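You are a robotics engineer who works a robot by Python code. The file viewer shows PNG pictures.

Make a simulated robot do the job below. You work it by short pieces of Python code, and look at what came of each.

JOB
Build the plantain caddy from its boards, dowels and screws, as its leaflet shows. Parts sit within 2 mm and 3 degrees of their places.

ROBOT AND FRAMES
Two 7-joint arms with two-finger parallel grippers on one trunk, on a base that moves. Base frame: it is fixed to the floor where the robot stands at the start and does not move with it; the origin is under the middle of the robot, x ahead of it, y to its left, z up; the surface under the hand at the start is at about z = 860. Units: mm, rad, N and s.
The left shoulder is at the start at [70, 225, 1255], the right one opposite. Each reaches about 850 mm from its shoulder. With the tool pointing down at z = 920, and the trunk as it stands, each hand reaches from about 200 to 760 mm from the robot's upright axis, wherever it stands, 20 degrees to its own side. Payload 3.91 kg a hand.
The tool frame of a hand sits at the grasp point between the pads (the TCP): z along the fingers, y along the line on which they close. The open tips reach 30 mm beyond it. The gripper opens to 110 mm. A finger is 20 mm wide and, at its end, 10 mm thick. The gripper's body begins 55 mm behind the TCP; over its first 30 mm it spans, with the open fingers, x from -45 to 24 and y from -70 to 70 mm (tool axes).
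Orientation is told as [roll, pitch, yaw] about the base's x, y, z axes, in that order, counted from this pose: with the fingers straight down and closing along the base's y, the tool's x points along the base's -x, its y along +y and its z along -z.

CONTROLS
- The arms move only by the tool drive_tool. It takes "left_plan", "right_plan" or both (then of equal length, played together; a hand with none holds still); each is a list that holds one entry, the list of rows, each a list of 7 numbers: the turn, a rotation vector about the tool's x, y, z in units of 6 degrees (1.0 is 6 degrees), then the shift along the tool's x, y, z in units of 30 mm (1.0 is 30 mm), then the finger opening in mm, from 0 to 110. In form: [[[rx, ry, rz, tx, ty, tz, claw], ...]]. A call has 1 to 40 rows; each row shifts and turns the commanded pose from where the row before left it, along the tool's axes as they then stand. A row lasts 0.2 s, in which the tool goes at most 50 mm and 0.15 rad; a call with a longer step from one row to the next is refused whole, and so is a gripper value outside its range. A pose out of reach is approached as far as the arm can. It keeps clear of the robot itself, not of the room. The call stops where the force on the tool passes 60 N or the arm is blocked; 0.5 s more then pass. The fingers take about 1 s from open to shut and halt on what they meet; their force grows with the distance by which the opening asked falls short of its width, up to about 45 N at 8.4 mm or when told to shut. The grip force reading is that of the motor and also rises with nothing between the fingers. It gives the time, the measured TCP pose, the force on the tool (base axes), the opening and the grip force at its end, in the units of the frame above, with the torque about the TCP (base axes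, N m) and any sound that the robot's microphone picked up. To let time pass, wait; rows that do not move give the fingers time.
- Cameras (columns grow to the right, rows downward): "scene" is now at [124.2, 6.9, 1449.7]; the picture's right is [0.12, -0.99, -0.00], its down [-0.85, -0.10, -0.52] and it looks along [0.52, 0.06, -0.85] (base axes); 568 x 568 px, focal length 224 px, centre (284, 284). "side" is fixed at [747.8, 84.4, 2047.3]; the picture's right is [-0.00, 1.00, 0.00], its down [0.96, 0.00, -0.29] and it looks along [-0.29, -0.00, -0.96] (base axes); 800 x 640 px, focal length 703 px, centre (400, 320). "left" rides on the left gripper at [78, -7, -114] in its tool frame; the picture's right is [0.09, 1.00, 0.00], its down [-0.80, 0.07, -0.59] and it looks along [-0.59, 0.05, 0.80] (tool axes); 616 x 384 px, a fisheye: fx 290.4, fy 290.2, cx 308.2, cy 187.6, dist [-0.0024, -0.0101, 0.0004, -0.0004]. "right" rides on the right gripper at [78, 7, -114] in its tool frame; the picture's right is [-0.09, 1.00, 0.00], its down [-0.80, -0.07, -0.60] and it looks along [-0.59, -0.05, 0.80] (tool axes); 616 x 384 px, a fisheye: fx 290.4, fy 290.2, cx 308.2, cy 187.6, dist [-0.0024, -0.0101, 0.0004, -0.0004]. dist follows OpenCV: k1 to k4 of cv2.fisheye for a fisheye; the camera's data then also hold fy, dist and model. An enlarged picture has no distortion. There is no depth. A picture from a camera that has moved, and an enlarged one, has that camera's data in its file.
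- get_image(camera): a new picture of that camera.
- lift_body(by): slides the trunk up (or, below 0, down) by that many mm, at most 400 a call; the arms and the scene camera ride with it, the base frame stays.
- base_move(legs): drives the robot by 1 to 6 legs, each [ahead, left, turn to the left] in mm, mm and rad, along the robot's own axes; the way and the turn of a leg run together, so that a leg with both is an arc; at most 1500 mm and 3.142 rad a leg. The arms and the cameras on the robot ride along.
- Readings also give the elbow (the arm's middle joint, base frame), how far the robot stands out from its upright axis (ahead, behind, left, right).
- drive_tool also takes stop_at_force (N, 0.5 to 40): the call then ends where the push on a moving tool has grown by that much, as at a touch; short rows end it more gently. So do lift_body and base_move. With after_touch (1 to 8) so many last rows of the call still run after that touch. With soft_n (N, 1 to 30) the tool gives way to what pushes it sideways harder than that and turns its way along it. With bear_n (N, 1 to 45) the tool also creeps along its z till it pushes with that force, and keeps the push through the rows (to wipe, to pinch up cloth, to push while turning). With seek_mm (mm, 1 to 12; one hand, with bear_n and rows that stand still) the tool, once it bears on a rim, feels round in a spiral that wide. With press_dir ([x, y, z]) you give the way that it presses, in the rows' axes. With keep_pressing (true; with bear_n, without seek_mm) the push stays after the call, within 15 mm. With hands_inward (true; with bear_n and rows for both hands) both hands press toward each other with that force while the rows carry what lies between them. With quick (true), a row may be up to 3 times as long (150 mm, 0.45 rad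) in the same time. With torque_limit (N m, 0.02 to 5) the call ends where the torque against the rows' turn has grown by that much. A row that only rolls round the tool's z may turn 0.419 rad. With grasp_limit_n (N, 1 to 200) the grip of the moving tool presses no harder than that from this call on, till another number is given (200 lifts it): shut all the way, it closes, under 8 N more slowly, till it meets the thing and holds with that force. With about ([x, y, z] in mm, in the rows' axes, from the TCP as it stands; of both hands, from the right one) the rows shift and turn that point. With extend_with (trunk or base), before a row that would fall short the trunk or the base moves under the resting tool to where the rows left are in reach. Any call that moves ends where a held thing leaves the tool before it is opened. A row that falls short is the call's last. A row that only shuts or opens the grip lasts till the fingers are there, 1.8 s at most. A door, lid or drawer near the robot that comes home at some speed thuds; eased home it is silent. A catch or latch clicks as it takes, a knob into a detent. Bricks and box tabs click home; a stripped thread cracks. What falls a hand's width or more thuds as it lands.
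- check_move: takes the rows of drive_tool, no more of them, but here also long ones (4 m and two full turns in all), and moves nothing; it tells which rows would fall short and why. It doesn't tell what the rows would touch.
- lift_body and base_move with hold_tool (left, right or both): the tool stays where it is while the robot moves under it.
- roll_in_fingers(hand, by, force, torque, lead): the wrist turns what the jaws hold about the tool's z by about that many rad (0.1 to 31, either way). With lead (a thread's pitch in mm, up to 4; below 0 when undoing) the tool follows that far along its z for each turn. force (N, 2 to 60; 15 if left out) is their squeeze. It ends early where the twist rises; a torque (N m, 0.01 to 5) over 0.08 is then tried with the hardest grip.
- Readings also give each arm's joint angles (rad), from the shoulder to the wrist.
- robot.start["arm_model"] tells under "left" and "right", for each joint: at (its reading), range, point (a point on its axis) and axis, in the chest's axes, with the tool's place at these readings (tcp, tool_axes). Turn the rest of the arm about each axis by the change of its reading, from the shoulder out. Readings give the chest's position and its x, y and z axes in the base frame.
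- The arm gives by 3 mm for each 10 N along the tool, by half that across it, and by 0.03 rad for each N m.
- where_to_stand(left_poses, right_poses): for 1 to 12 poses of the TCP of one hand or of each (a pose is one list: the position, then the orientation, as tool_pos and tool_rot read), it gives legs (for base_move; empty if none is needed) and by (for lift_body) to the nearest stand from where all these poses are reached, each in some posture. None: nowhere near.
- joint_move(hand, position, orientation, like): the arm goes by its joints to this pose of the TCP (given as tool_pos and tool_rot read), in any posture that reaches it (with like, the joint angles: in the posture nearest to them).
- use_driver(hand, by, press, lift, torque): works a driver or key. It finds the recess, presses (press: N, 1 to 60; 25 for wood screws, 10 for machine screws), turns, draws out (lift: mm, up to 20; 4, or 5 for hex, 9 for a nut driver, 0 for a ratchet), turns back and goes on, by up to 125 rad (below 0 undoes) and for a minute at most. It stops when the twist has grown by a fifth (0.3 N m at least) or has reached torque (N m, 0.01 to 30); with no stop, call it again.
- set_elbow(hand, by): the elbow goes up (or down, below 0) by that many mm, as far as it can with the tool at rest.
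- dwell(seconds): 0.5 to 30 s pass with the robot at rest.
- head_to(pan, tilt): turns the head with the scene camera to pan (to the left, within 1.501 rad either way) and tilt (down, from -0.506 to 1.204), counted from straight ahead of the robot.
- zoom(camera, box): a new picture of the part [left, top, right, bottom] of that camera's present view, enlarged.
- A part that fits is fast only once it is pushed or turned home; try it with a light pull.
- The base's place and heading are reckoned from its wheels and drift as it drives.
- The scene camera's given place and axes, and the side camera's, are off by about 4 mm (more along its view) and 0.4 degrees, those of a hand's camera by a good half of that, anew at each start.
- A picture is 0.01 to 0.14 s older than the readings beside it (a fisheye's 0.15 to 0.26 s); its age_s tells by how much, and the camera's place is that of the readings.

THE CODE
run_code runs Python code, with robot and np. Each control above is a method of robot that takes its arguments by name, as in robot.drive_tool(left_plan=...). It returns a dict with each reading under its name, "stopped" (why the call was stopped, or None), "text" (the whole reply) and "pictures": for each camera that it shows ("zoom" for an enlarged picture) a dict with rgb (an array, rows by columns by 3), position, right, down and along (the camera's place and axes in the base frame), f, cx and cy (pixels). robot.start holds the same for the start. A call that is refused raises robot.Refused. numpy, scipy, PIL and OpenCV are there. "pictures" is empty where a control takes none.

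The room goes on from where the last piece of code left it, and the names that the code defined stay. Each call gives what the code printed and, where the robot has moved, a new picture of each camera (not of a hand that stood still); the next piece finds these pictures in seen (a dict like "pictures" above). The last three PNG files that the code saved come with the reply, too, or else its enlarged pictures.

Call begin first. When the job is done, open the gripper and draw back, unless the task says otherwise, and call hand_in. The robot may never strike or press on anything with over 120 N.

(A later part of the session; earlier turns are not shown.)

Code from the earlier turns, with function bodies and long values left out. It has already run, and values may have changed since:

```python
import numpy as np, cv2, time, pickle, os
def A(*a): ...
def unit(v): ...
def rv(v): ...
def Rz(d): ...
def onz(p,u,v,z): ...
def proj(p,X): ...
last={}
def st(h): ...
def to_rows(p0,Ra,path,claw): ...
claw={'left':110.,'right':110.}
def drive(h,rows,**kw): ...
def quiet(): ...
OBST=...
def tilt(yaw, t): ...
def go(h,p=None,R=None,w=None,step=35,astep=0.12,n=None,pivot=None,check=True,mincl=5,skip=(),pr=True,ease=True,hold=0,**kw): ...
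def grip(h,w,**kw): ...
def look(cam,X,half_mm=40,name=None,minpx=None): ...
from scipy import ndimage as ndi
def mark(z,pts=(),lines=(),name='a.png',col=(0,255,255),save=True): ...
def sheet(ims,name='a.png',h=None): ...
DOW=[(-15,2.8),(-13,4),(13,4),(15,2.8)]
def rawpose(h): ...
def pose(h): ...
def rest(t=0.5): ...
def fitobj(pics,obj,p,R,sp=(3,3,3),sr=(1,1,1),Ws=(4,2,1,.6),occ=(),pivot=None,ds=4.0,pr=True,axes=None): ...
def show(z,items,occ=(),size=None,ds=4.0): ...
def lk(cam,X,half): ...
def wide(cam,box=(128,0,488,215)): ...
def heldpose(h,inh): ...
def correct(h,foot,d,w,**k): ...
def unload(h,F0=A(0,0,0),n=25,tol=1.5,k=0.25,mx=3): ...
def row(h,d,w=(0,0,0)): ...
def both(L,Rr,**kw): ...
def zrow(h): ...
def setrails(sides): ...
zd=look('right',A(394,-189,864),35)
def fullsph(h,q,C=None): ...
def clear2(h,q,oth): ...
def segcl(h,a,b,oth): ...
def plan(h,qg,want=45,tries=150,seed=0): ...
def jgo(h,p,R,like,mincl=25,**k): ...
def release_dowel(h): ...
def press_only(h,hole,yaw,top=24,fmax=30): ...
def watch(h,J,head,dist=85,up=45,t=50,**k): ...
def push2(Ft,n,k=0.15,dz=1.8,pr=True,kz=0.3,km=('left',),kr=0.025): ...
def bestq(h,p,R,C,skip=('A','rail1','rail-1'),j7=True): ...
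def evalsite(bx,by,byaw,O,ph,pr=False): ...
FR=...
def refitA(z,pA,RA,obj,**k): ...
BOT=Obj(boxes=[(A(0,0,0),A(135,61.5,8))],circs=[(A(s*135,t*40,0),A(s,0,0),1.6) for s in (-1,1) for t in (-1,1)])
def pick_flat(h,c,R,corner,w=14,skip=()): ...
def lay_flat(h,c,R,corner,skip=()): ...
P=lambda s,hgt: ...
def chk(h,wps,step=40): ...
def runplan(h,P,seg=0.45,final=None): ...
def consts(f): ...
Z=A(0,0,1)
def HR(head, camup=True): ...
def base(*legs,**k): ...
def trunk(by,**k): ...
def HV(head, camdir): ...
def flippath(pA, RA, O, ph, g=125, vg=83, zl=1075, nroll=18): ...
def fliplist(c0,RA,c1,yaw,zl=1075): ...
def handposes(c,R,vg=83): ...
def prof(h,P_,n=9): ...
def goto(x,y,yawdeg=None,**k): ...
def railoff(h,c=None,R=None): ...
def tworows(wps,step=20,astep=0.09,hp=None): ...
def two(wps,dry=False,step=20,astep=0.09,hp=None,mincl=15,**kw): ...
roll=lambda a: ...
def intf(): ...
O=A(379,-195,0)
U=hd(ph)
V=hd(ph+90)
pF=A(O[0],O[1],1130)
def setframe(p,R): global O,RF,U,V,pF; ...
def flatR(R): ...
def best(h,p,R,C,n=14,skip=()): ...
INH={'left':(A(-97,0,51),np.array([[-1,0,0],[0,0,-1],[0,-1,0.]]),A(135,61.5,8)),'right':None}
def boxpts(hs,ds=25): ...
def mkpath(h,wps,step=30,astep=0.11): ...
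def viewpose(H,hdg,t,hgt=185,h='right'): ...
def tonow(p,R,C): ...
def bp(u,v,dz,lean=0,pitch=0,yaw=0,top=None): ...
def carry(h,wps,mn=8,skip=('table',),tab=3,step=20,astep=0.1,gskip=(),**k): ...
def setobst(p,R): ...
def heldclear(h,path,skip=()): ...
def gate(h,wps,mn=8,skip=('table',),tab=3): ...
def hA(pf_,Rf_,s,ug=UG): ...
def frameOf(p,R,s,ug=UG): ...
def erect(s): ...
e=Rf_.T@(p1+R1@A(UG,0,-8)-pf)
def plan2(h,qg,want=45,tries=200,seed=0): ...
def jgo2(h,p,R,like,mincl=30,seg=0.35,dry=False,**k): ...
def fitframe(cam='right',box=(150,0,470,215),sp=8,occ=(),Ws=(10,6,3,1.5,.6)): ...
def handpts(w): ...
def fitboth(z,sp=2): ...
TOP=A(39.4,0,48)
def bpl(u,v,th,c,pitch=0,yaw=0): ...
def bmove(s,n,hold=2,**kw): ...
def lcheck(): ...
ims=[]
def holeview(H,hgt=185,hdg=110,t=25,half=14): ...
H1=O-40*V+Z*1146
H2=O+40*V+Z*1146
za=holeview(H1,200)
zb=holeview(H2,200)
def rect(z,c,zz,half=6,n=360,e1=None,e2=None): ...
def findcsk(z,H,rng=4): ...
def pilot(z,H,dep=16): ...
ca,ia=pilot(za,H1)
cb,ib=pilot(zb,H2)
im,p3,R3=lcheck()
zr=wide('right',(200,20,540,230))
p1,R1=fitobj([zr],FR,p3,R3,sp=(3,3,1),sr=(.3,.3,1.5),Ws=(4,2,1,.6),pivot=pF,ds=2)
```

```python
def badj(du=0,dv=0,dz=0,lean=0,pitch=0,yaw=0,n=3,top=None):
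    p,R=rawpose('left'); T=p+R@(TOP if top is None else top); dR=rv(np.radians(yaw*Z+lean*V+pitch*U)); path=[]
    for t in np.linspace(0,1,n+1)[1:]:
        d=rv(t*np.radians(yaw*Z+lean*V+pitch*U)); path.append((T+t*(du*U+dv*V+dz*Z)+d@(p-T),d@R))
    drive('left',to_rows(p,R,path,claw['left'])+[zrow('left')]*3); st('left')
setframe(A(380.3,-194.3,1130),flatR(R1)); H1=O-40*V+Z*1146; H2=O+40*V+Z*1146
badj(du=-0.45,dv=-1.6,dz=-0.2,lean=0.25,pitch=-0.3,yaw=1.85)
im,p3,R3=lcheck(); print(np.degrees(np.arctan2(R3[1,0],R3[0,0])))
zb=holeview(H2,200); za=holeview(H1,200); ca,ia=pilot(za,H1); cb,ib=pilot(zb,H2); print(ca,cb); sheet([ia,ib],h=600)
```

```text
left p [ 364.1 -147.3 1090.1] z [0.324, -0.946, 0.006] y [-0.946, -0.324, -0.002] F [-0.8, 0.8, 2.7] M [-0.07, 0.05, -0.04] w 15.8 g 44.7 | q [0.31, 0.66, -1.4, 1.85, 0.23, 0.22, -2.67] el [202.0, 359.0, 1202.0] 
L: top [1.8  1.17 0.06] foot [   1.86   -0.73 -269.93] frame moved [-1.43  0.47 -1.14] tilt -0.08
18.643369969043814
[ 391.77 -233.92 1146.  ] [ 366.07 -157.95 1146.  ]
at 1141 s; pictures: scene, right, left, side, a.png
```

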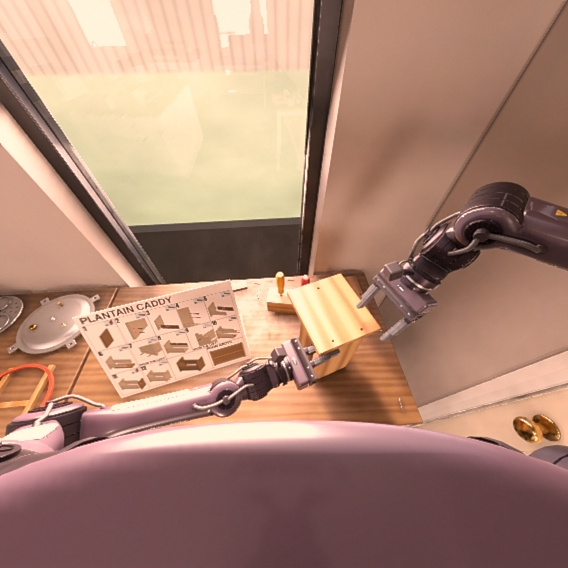

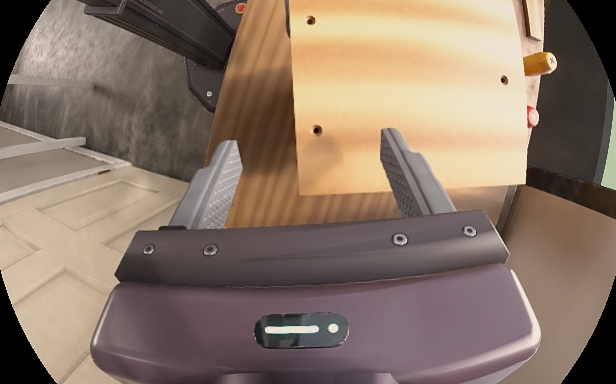

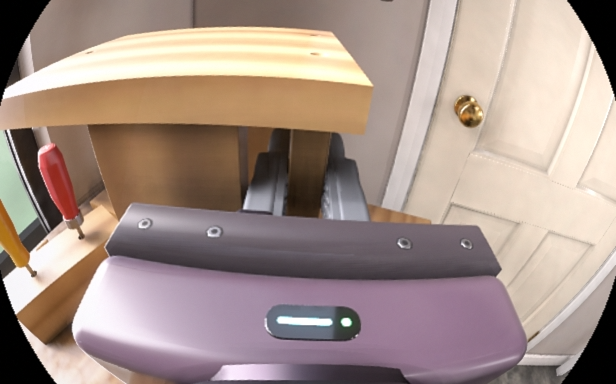

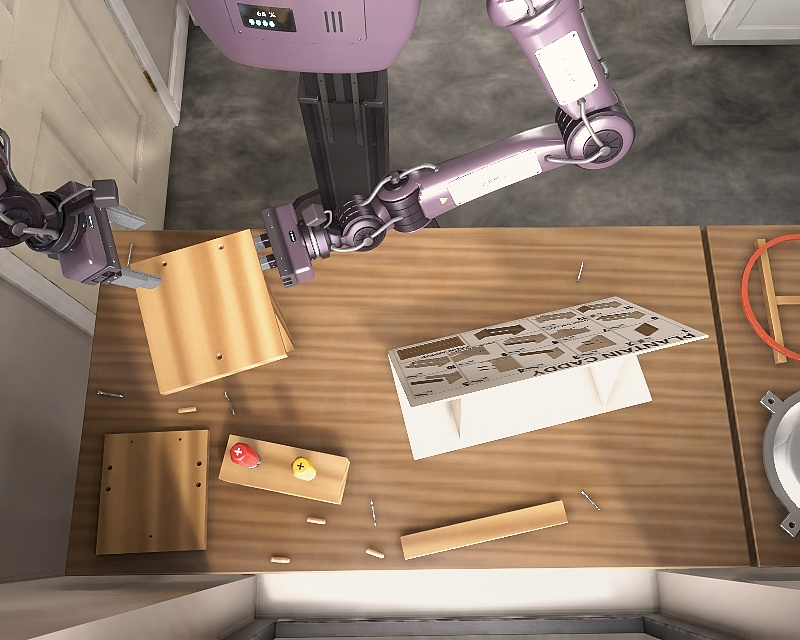

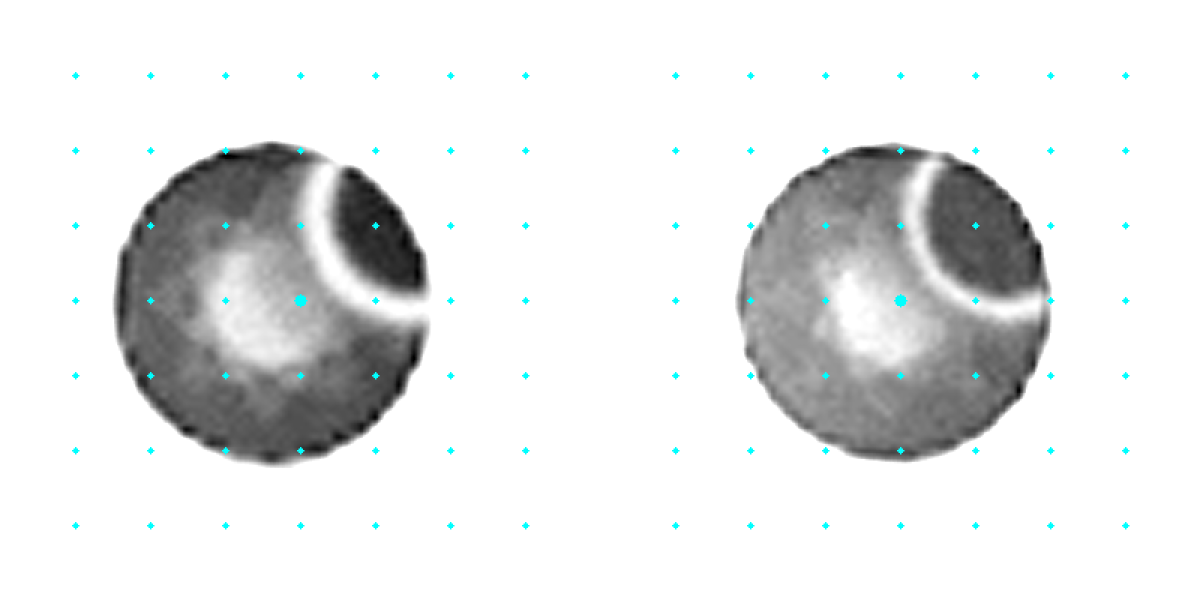

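```python
setframe(A(378.9,-195.0,1130),flatR(R3)); H1=O-40*V+Z*1146; H2=O+40*V+Z*1146
badj(du=-1.5,dv=-1.2); im,p3,R3=lcheck(); print(np.degrees(np.arctan2(R3[1,0],R3[0,0])))
za=lk('right',H1,14); ca,ia=pilot(za,H1); print(ca); sheet([ia],h=500)
```

```text
left p [ 363.5 -147.7 1089.4] z [0.326, -0.945, 0.006] y [-0.945, -0.326, -0.004] F [-0.9, 2.9, 2.8] M [0.02, -0.01, -0.03] w 15.8 g 44.6 | q [0.31, 0.66, -1.4, 1.87, 0.23, 0.21, -2.68] el [202.0, 359.0, 1201.0] 
L: top [0.91 1.04 0.09] foot [   1.65   -0.79 -269.91] frame moved [-0.48  1.19 -0.95] tilt -0.05
18.66590328578329
[ 391.76 -233.95 1146.  ]
at 1142 s; pictures: scene, left, side, a.png
```

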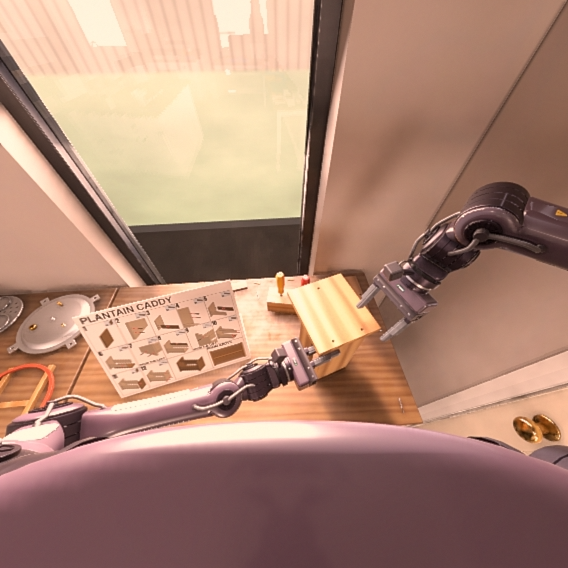

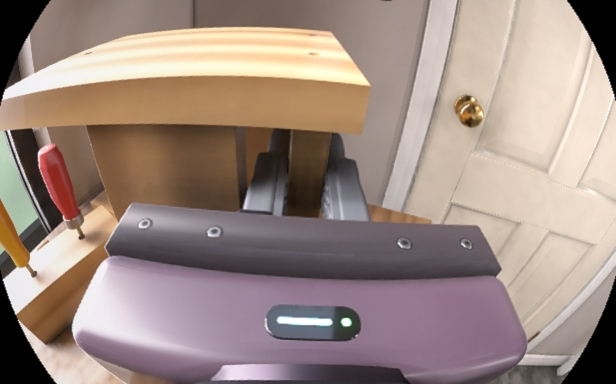

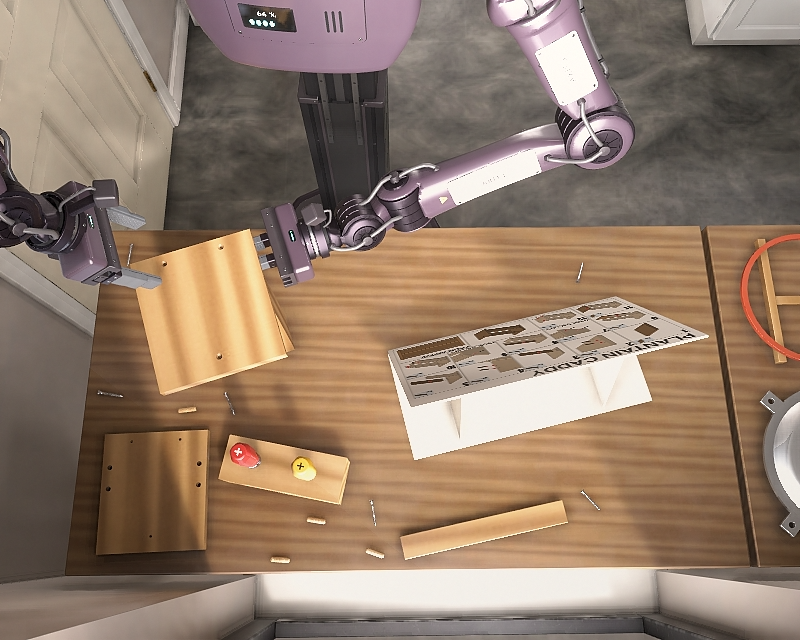

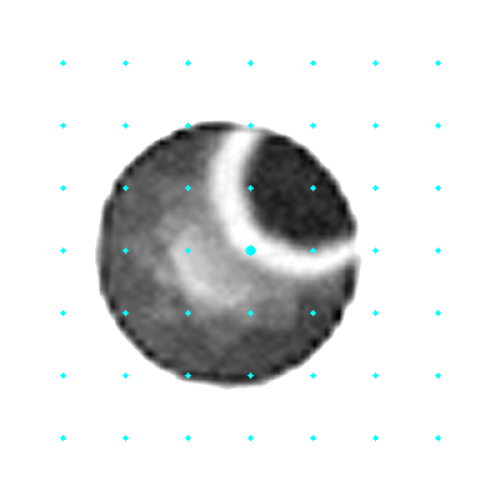

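```python
def pilotxy(z,H,dep=16):
    c=findcsk(z,H); im=rect(z,c,H[2]-dep,half=4,n=200); g=cv2.GaussianBlur(im[...,0]*.7+im[...,1]*.3,(0,0),1.5); yy,xx=np.mgrid[:200,:200]; X=(xx-99.5)*8/199; Y=-(yy-99.5)*8/199
    ap=ndi.binary_erosion(ndi.binary_fill_holes(g<0.35*np.median(g)),iterations=5); bestv=(-1e9,0,0)
    for x in np.arange(-2.5,2.51,.05):
        for y in np.arange(-2.5,2.51,.05):
            r=np.hypot(X[ap]-x,Y[ap]-y); a=(r>1.2)&(r<1.5); b=r<1.0
            if a.sum()>150 and b.sum()>150:
                s=(g[ap][a].mean()-g[ap][b].mean())*min(1,a.sum()/500)**.5
                if s>bestv[0]: bestv=(s,x,y)
    return np.round(bestv,2)
for i in range(2):
    badj(du=-0.7 if i==0 else -0.6*e[1],dv=-1.1 if i==0 else -0.8*e[2],dz=0.3 if i==0 else 0); im,p3,R3=lcheck()
    za=lk('right',H1,14); e=pilotxy(za,H1); ca,ia=pilot(za,H1); print(ca,e)
    if np.hypot(*e[1:])<0.4: break
zb=holeview(H2,200); cb,ib=pilot(zb,H2); print(cb,pilotxy(zb,H2)); sheet([ia,ib],h=500)
```

```text
left p [ 364.  -150.  1091.4] z [0.328, -0.945, 0.003] y [-0.945, -0.328, -0.003] F [-0.8, 3.7, 0.0] M [0.02, -0.01, 0.05] w 15.8 g 44.7 | q [0.31, 0.65, -1.4, 1.86, 0.23, 0.21, -2.68] el [206.0, 358.0, 1200.0] 
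L: top [ 0.38  0.3  -0.04] foot [   1.91   -1.14 -270.03] frame moved [ 0.49 -0.22  0.25] tilt 0.09
[ 392.55 -234.63 1146.  ] [21.93  0.1   0.5 ]
left p [ 364.  -150.1 1091.4] z [0.328, -0.945, 0.005] y [-0.945, -0.328, -0.005] F [-1.1, 3.5, 0.8] M [0.02, -0.07, 0.03] w 15.8 g 44.7 | q [0.31, 0.65, -1.4, 1.86, 0.23, 0.21, -2.68] el [206.0, 358.0, 1200.0] 
L: top [ 0.36  0.25 -0.04] foot [   1.87   -1.22 -270.03] frame moved [ 0.48 -0.27  0.33] tilt 0.04
[ 392.49 -234.72 1146.  ] [23.2  0.1  0.5]
[ 365.62 -159.22 1146.  ] [15.71  0.7   0.25]
at 1148 s; pictures: scene, right, left, side, a.png
```

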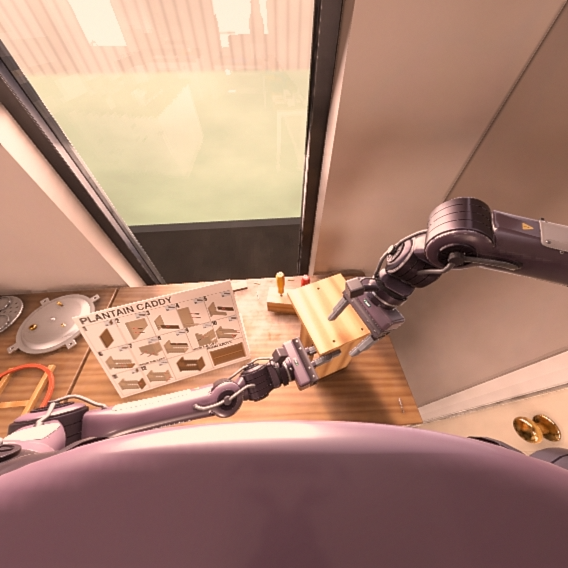

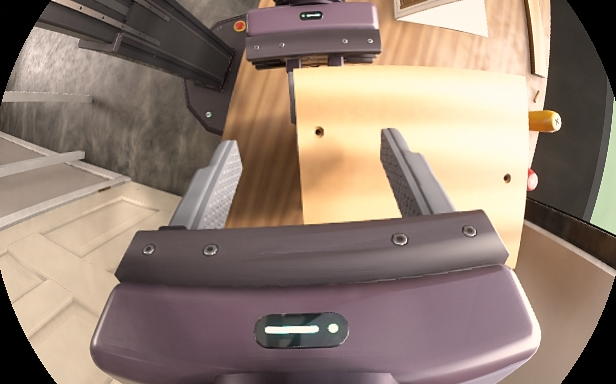

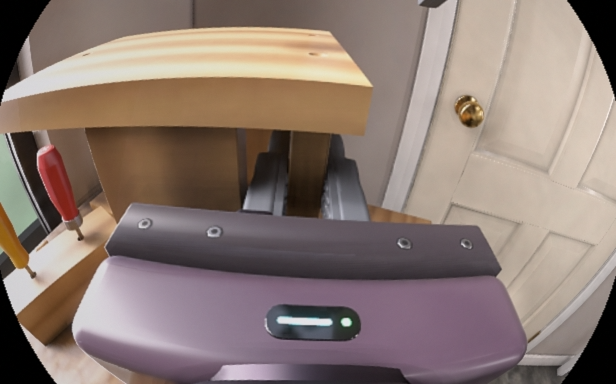

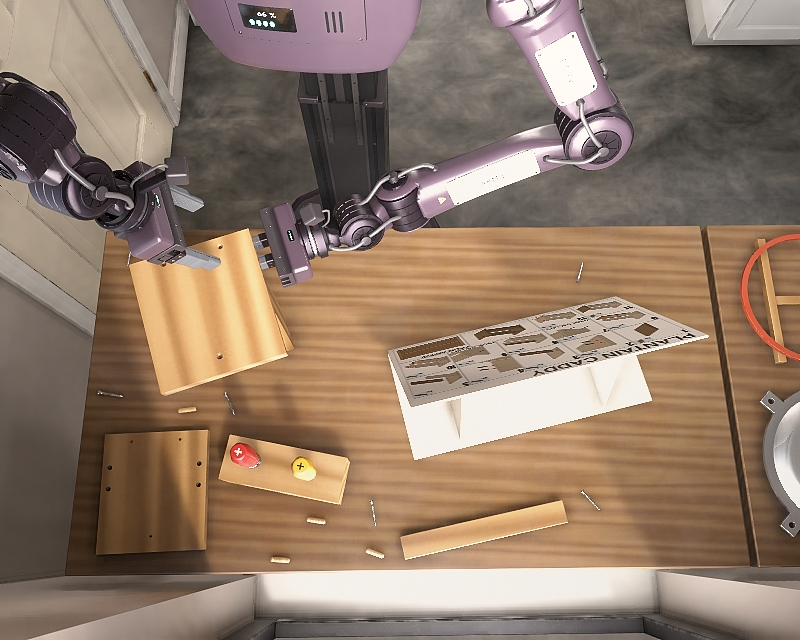

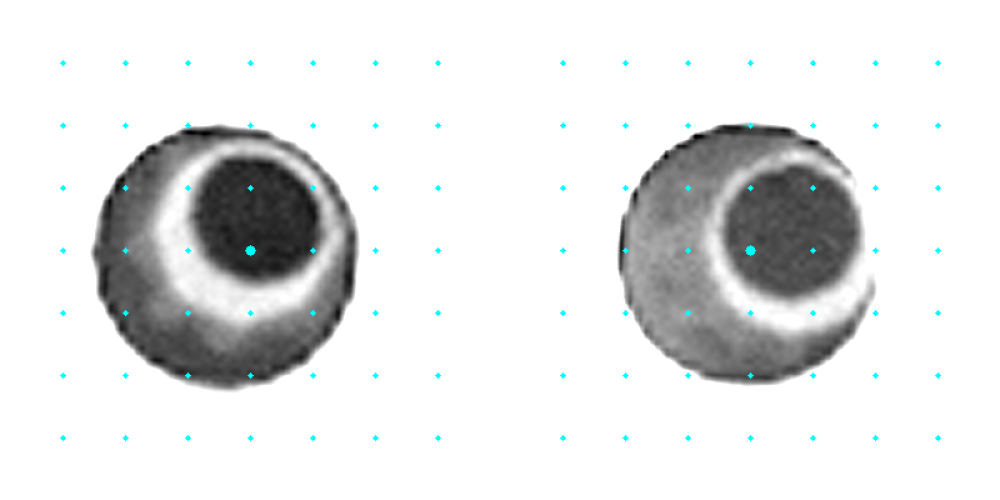

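```python
badj(du=-0.3,yaw=0.55); im,p3,R3=lcheck(); print(np.degrees(np.arctan2(R3[1,0],R3[0,0])))
zb=lk('right',H2,14); cb,ib=pilot(zb,H2); print(cb,pilotxy(zb,H2))
za=holeview(H1,200); ca,ia=pilot(za,H1); print(ca,pilotxy(za,H1))
zs=look('side',A(262,-400,864),50); zs2=look('side',A(517,-405,864),50); sheet([ia,ib,zs,zs2],h=400)
OBST['botb']=(O+Z*995,np.array([U,V,Z]).T,A(8,61.5,135))
R=tilt(-5,35)@Rz(180); jgo2('right',A(250,-397,960),R,A(0.2,1.3,-1.5,2.0,0.4,-0.4,-1.9),dry=True)
```

```text
left p [ 363.3 -150.9 1089.8] z [0.333, -0.943, 0.006] y [-0.943, -0.333, -0.007] F [0.6, 1.7, 0.1] M [-0.05, -0.08, 0.07] w 15.8 g 44.8 | q [0.3, 0.65, -1.4, 1.87, 0.24, 0.2, -2.69] el [199.0, 356.0, 1199.0] 
L: top [0.56 0.14 0.01] foot [   2.34   -1.49 -269.98] frame moved [-0.78 -0.93 -0.77] tilt 0.03
19.658584097692277
[ 364.5  -159.58 1146.  ] [19.35  0.8   0.25]
[ 392.8  -236.07 1146.  ] [19.05 -0.75  0.2 ]
plan (32.62820284220243, 'A23') cap 31 [[1.77, 1.56, -1.77, 1.91, -1.37, 0.24, -2.68], [0.06, 1.54, -1.57, 2.11, 0.64, -0.49, -1.88]]
   [390, -256, 1211] el [193, -533, 1471] 33 A23
   [405, -296, 1206] el [168, -542, 1464] 32 A23
   [413, -340, 1201] el [143, -549, 1457] 41 wallR5
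   [414, -386, 1196] el [117, -553, 1450] 37 wallR5
   [407, -434, 1189] el [91, -554, 1445] 36 wallR5
   [407, -434, 1189] el [91, -554, 1445] 36 wallR5
   [419, -403, 1091] el [91, -554, 1436] 36 wallR5
   [394, -376, 1017] el [88, -554, 1427] 36 wallR5
   [337, -371, 973] el [80, -553, 1419] 37 wallR5
   [250, -397, 960] el [70, -552, 1414] 38 wallR5
at 1152 s; pictures: scene, right, left, side, a.png
```

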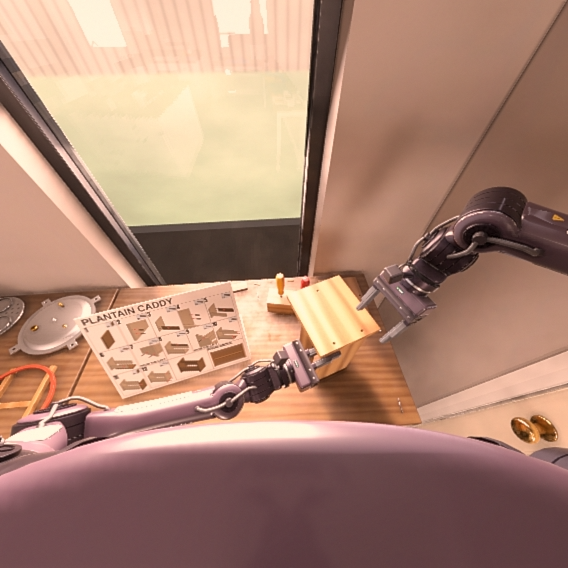

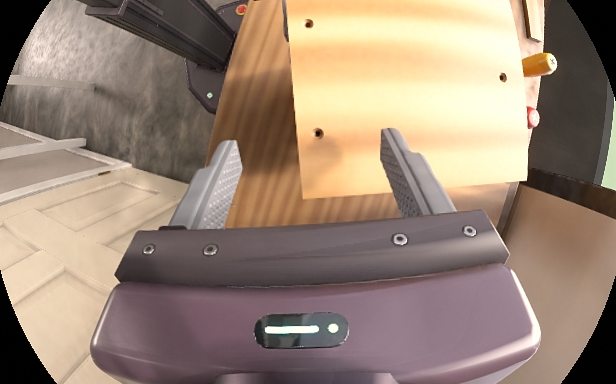

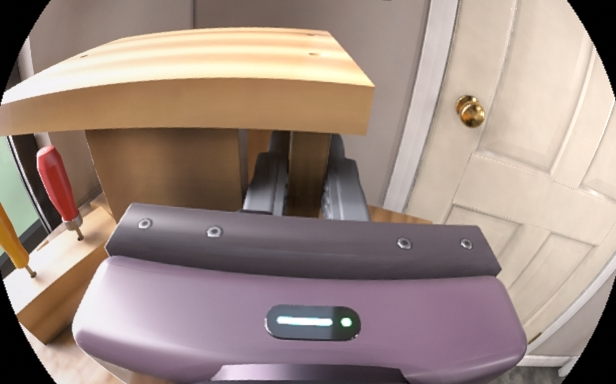

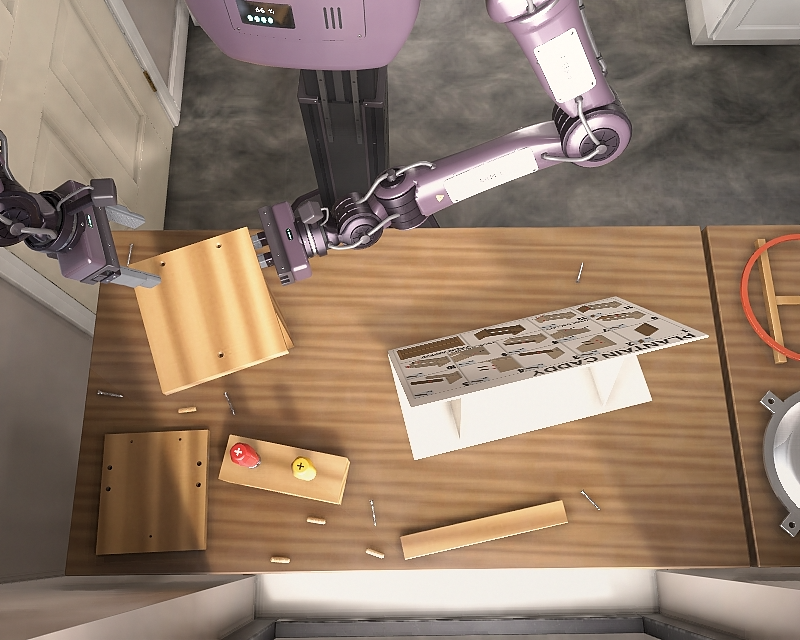

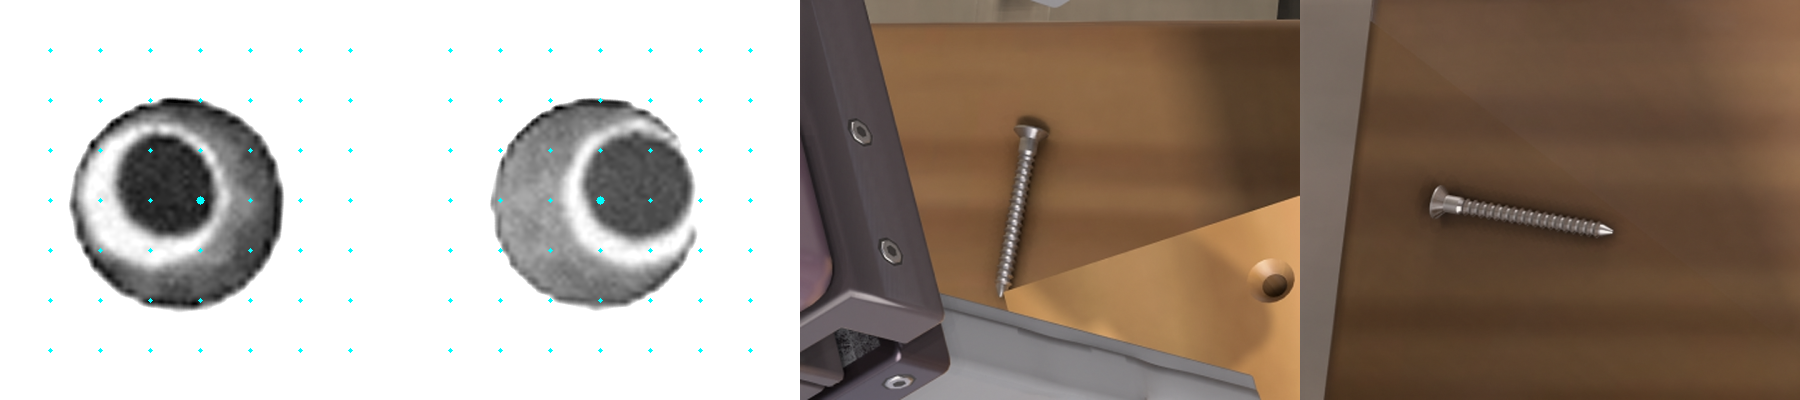

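```python
setframe(A(378.5,-197.8,1130),flatR(R3)); H1=O-40*V+Z*1146; H2=O+40*V+Z*1146; OBST['botb']=(O+Z*995,np.array([U,V,Z]).T,A(8,61.5,135))
p,R=pose('right'); go('right',A(400,-300,1240),R,pr=False,w=30); go('right',A(390,-380,1200),tilt(95,25)@Rz(180),mincl=25)
R=tilt(-7,35)@Rz(180); jgo2('right',A(240,-395,940),R,A(0.1,1.4,-1.5,2.0,0.5,-0.4,-1.9),mincl=28)
rest(0.6); zd=lk('right',A(262,-397,863),40); sheet([zd])
```

```text
right p [ 391.2 -380.4 1200.6] z [-0.043, 0.423, -0.905] y [0.995, 0.095, -0.003] F [-0.2, -0.1, -0.6] M [0.0, 0.01, 0.04] w 29.9 g 0.1 | q [2.04, 1.48, -2.04, 1.94, -1.41, 0.45, -2.8] el [117.0, -550.0, 1453.0] 
plan (37.111231461153125, 'wallR5') cap 36 [[1.18, 1.51, -1.86, 1.9, -0.51, -0.03, -2.44], [0.0, 1.47, -1.56, 2.05, 0.69, -0.5, -1.88]]
right p [ 380.1 -383.2  957.1] z [0.43, 0.253, -0.867] y [0.711, -0.687, 0.152] F [0.1, -0.3, -0.1] M [-0.03, -0.02, 0.01] w 29.9 g 0.0 | q [1.4, 1.5, -2.33, 1.96, -0.18, -0.15, -2.28] el [102.0, -553.0, 1399.0] 
Traceback (most recent call last):
  File "code161", line 3, in <module>
    R=tilt(-7,35)@Rz(180); jgo2('right',A(240,-395,940),R,A(0.1,1.4,-1.5,2.0,0.5,-0.4,-1.9),mincl=28)
                           ~~~~^^^^^^^^^^^^^^^^^^^^^^^^^^^^^^^^^^^^^^^^^^^^^^^^^^^^^^^^^^^^^^^^^^^^^^
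  File "code148", line 24, in jgo2
    runplan(h,P_,seg=seg,final=(p,R))
    ~~~~~~~^^^^^^^^^^^^^^^^^^^^^^^^^^
  File "code89", line 11, in runplan
    if r['stopped'] or d>0.5: st(h); raise RuntimeError('off plan %.2f'%d)
                                     ^^^^^^^^^^^^^^^^^^^^^^^^^^^^^^^^^^^^^
RuntimeError: off plan 0.54
at 1161 s; pictures: scene, right, left, side
```

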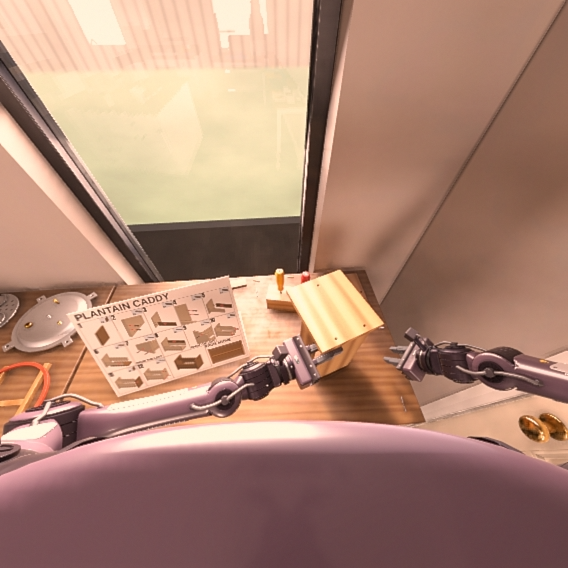

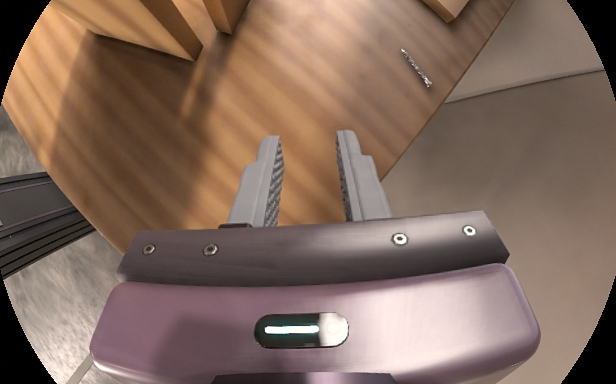

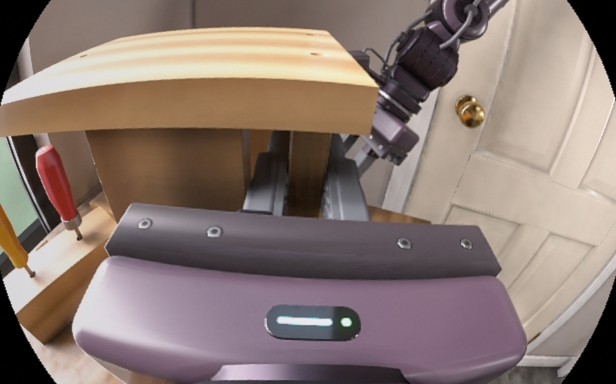

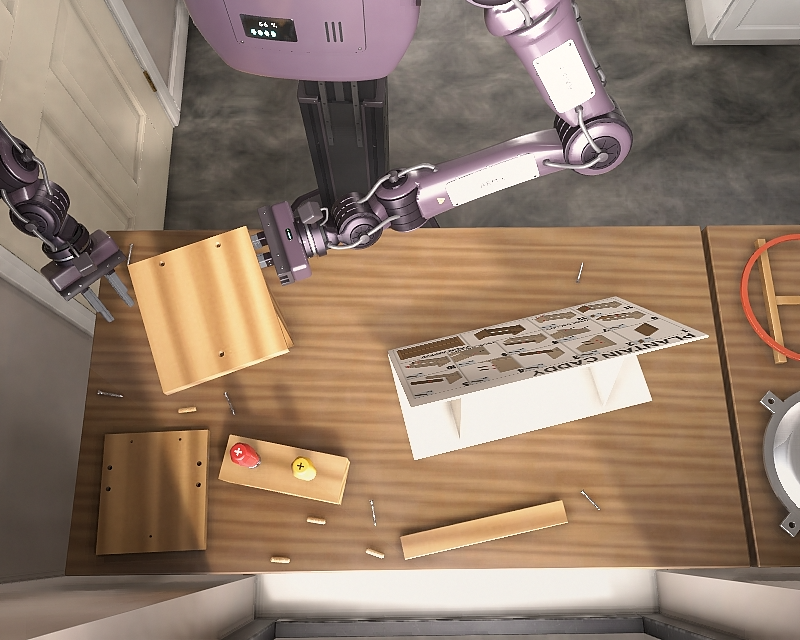

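```python
print(last['chest position']); st('left'); st('right')
def lcheck2():
    im,p3,R3=lcheck(); fy=np.degrees(np.arctan2(R3[1,0],R3[0,0])); hy=np.degrees(np.arctan2(*pose('left')[1][1::-1,2]))+90; print('frame yaw %.2f hand %.2f diff %.2f'%(fy,hy,hy-fy),p3); return im,p3,R3
im,p3,R3=lcheck2(); sheet([im])
```

```text
[34.2, -26.7, 1419.1]
left p [ 362.5 -151.2 1089.4] z [0.329, -0.944, 0.004] y [-0.944, -0.329, -0.005] F [0.0, -0.1, -1.7] M [0.01, 0.03, -0.02] w 15.8 g 44.9 | q [0.32, 0.67, -1.4, 1.92, 0.23, 0.16, -2.68] el [203.0, 362.0, 1183.0] 
right p [ 380.1 -383.2  957.1] z [0.43, 0.253, -0.867] y [0.711, -0.687, 0.152] F [0.1, -0.3, -0.1] M [-0.03, -0.02, 0.01] w 29.9 g 0.0 | q [1.4, 1.5, -2.33, 1.96, -0.18, -0.15, -2.28] el [102.0, -553.0, 1399.0] 
L: top [ 0.59  0.29 -0.1 ] foot [   2.46   -0.98 -270.09] frame moved [-1.37  0.85 -0.75] tilt 0.14
frame yaw 20.87 hand 19.30 diff -1.57 [ 376.93 -197.46 1129.25]
at 1161 s; pictures: a.png
```

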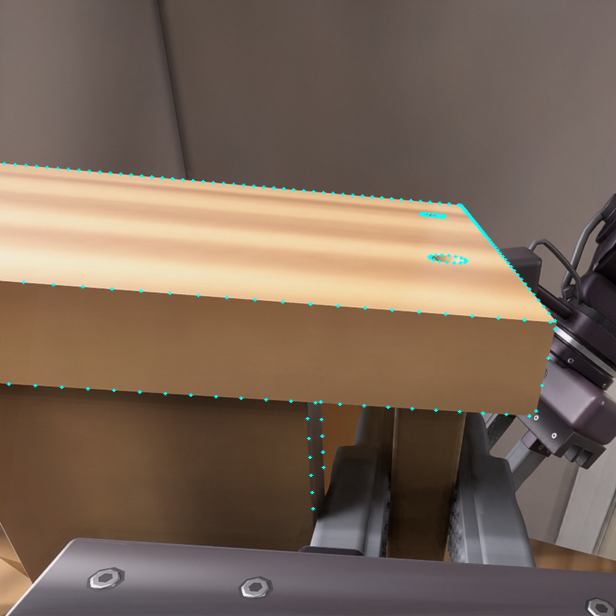

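```python
def lrel(pr=True):
    zl=wide('left',(130,10,400,200)); pf,Rf_=zl['fused']; ob=BOT.wboxes(pf+Rf_@A(-96.6,0,50),Rf_@INH['left'][1])
    p3,R3=fitobj([zl],FR,pF,RF,sp=(4,3,1.5),sr=(.6,.6,1.5),Ws=(4,2,1,.6),pivot=pF,occ=ob,ds=2,pr=False); M=np.array([R3[:,0],-R3[:,1],-R3[:,2]]).T
    t=M.T@(pf+Rf_@TOP-p3); f=M.T@(pf+Rf_@(TOP-A(270,0,0))-p3); zz=M.T@Rf_[:,2]; tw=np.degrees(np.arctan2(zz[0],-zz[1]))
    if pr: print('L top',t,'foot',f[:2],'twist %.2f'%tw,'| frame',p3,'%.2f'%np.degrees(np.arctan2(R3[1,0],R3[0,0])),'F',last['left_force'])
    return t,f,tw,p3,R3
def realign(k=4,tw0=0.3,u0=0.1,v0=0.0,Fz=3):
    for i in range(k):
        t,f,tw,p3,R3=lrel(); setframe(A(p3[0],p3[1],1130),flatR(R3))
        if abs(t[0]-u0)<0.3 and abs(t[1]-v0)<0.35 and abs(tw-tw0)<0.3: break
        dz=np.clip((last['left_force'][2]-Fz)*0.12,-0.8,0.5)
        if dz<-0.3: badj(dz=dz,n=1); dz=0
        badj(du=-(t[0]-u0),dv=-(t[1]-v0),dz=dz,yaw=-(tw-tw0),lean=np.clip(np.degrees((f[0]-t[0])/270)*0.5,-.3,.3),n=4)
    else: t,f,tw,p3,R3=lrel(); setframe(A(p3[0],p3[1],1130),flatR(R3))
realign(); quiet()
```

```text
L top [ 0.58  0.29 -0.1 ] foot [ 2.46 -0.98] twist -1.57 | frame [ 376.93 -197.45 1129.25] 20.87 F [0.0, -0.1, -1.7]
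left p [ 362.3 -151.  1089.3] z [0.33, -0.944, 0.006] y [-0.944, -0.33, -0.006] F [-0.8, 0.7, 0.2] M [-0.02, -0.03, 0.05] w 15.8 g 45.4 | q [0.32, 0.67, -1.4, 1.92, 0.23, 0.16, -2.68] el [203.0, 362.0, 1183.0] 
left p [ 360.2 -153.6 1090.1] z [0.362, -0.932, 0.005] y [-0.932, -0.362, 0.001] F [-0.4, 2.1, 1.3] M [-0.03, 0.07, -0.03] w 15.8 g 44.9 | q [0.29, 0.66, -1.4, 1.93, 0.26, 0.14, -2.7] el [198.0, 359.0, 1179.0] 
L top [1.62 0.29 0.05] foot [ 0.78 -1.42] twist 0.38 | frame [ 375.56 -198.73 1128.69] 20.90 F [-0.4, 2.1, 1.3]
left p [ 359.8 -153.9 1090.1] z [0.362, -0.932, 0.005] y [-0.932, -0.362, 0.0] F [-1.2, 2.4, 1.9] M [0.05, 0.01, -0.04] w 15.8 g 45.0 | q [0.29, 0.66, -1.4, 1.93, 0.26, 0.14, -2.7] el [198.0, 361.0, 1184.0] 
L top [1.17 0.2  0.05] foot [ 0.76 -1.45] twist 0.40 | frame [ 375.53 -198.83 1128.68] 20.90 F [-1.2, 2.4, 1.9]
left p [ 359.8 -153.8 1091. ] z [0.364, -0.932, 0.007] y [-0.932, -0.364, -0.004] F [0.1, 2.7, 2.8] M [0.02, -0.06, 0.03] w 15.8 g 44.8 | q [0.29, 0.66, -1.4, 1.93, 0.27, 0.14, -2.7] el [199.0, 362.0, 1182.0] 
L top [0.17 0.29 0.05] foot [ 0.68 -1.43] twist 0.47 | frame [ 376.19 -198.85 1129.34] 20.92 F [0.1, 2.7, 2.8]
at 1167 s; pictures: scene, left, side, q.png
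```

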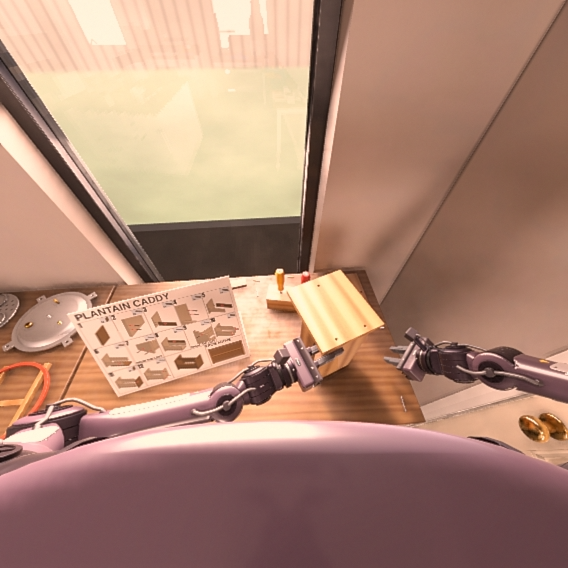

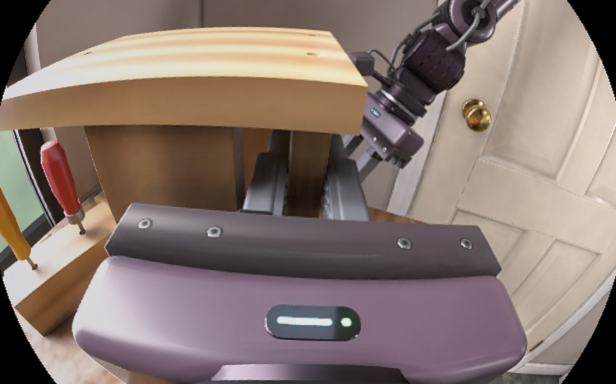

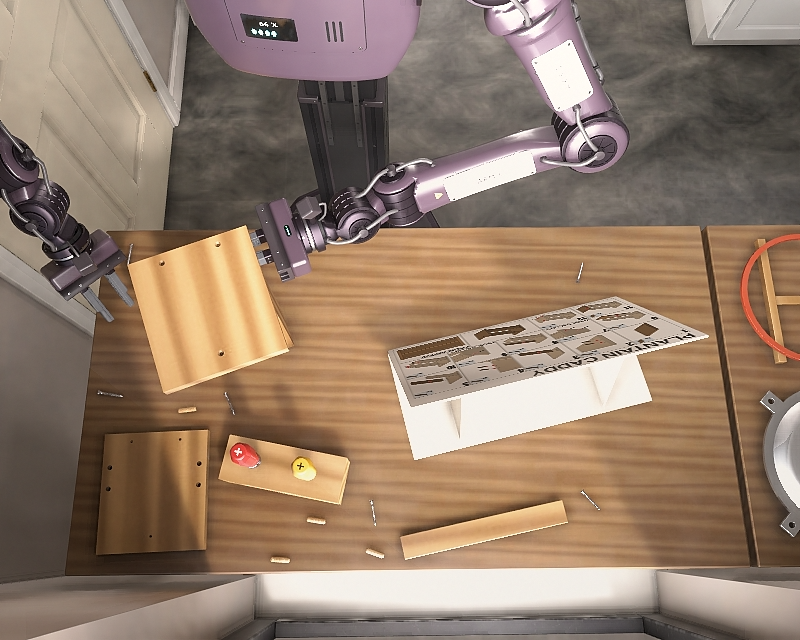

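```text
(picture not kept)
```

```python
grip('left',19.5); rest(); st('left'); lrel(); H1=O-40*V+Z*1146; H2=O+40*V+Z*1146; OBST['botb']=(O+Z*995,np.array([U,V,Z]).T,A(8,61.5,135))
R=tilt(-7,35)@Rz(180); chk('right',[(A(240,-395,935),R)])
go('right',A(240,-395,935),R,mincl=25,hold=2); rest(0.6); print(last['chest position'])
zd=lk('right',A(262,-397,863),40); sheet([zd])
```

```text
left p [ 359.8 -153.9 1091.4] z [0.365, -0.931, 0.004] y [-0.931, -0.365, -0.004] F [0.4, 0.0, 1.0] M [-0.01, -0.01, -0.02] w 20.0 g 0.6 | q [0.29, 0.66, -1.4, 1.93, 0.27, 0.14, -2.7] el [197.0, 360.0, 1181.0] 
L top [ 1.34 -0.03  0.27] foot [ 2.24 -1.42] twist 0.57 | frame [ 375.09 -199.16 1129.38] 20.85 F [0.4, 0.0, 1.0]
7 every row is in reach {'ok': True, 'cl': (37, 'wallR5'), 'sc': 202, 'mg': 0.02}
right p [ 239.5 -393.7  935.6] z [0.57, -0.066, -0.819] y [-0.121, -0.993, -0.004] F [0.0, 0.3, 0.0] M [-0.01, 0.0, -0.05] w 29.9 g 0.0 | q [0.66, 1.5, -2.24, 2.1, 0.74, -0.52, -1.87] el [80.0, -553.0, 1389.0] 
[32.4, -26.7, 1422.7]
at 1171 s; pictures: scene, right, left, side, a.png
```

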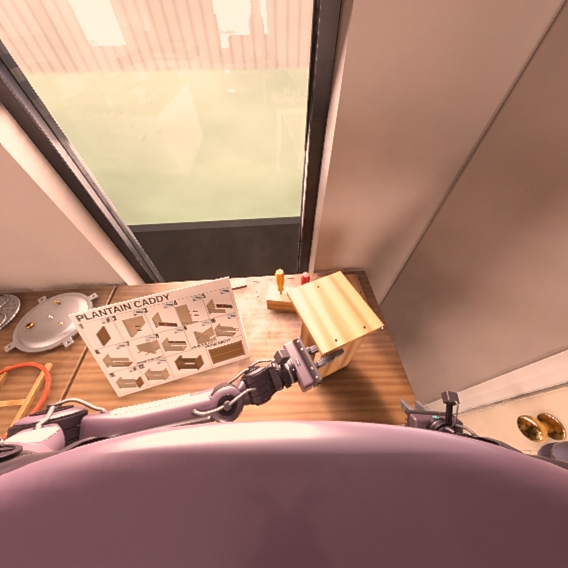

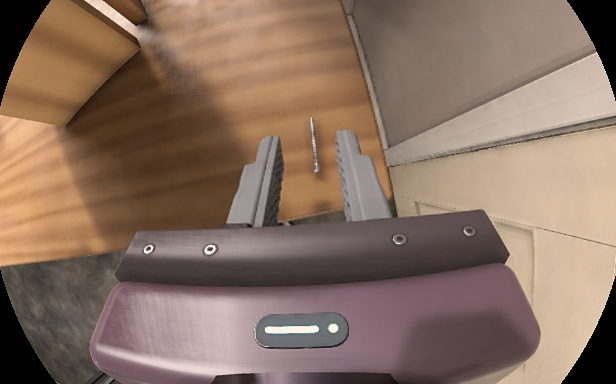

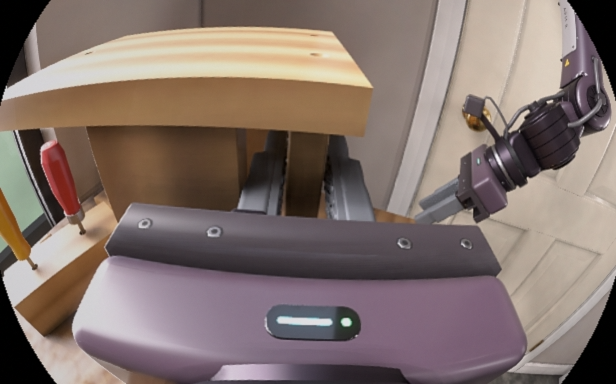

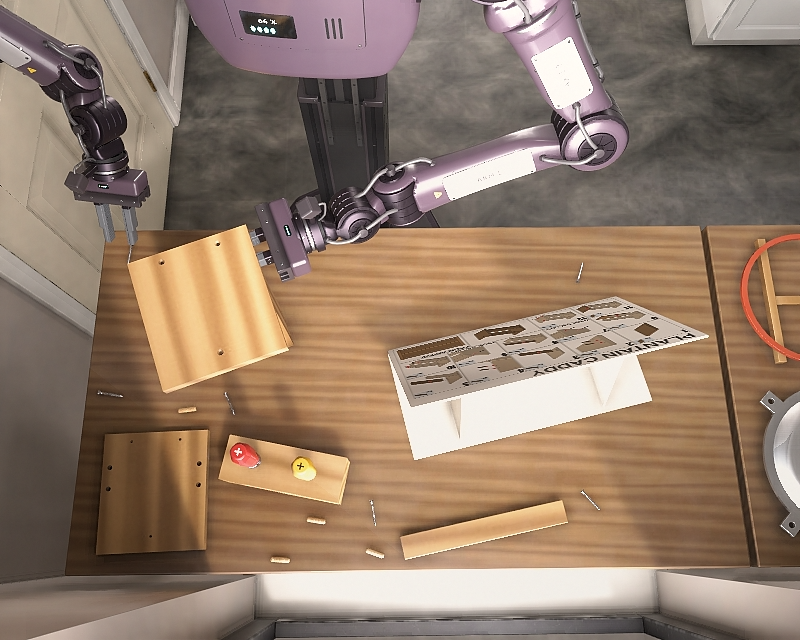

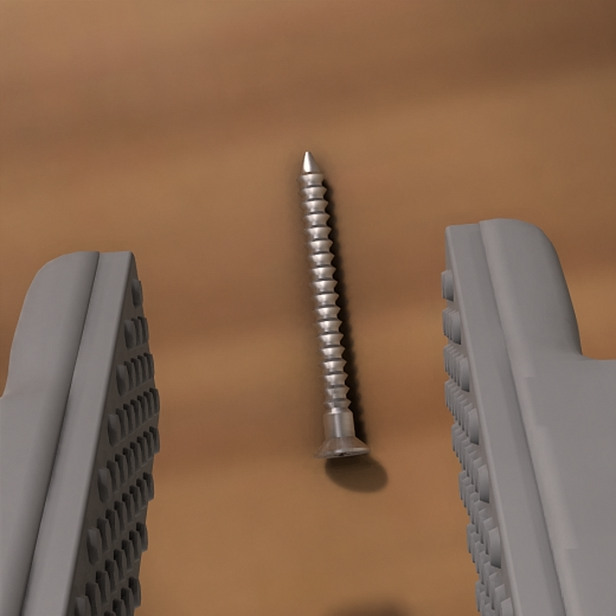

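```python
SCR=[(0,3.9),(0.6,4.0),(2.8,2.1),(36,2.0),(40,0.2)]
print(DOW)
hp_=onz(zd,341,453,864); tp_=onz(zd,307,151,861.8); print(hp_,tp_,np.linalg.norm(tp_-hp_))
def screwpose(hp_,tp_,al,hgt,back=11,cu=1):
    d=unit(A(*(tp_-hp_)[:2],0)); a=np.degrees(np.arctan2(d[1],d[0])); R=tilt(a,al)@Rz(180*cu); cor=A(-10 if cu else 10,0,30)
    c=A(hp_[0],hp_[1],860+hgt)+d*back; return c-R@cor,R
go('right',*screwpose(hp_,tp_,35,12),w=20,step=15,mincl=-30,hold=2); rest(0.5)
zd=lk('right',(hp_+tp_)/2,30); sheet([mark(zd,pts=[proj(zd,hp_),proj(zd,tp_)],save=False)])
```

```text
[(-15, 2.8), (-13, 4), (13, 4), (15, 2.8)]
[ 243.43 -396.92  864.  ] [ 284.47 -400.23  861.8 ] 41.23016986144311
right p [ 246.7 -395.7  902. ] z [0.573, -0.047, -0.818] y [-0.083, -0.997, -0.002] F [-0.3, 0.5, 0.2] M [-0.01, -0.02, 0.03] w 19.8 g 0.1 | q [0.63, 1.39, -2.24, 1.97, 0.74, -0.5, -1.82] el [100.0, -545.0, 1359.0]
at 1173 s; pictures: scene, right, side, a.png
```

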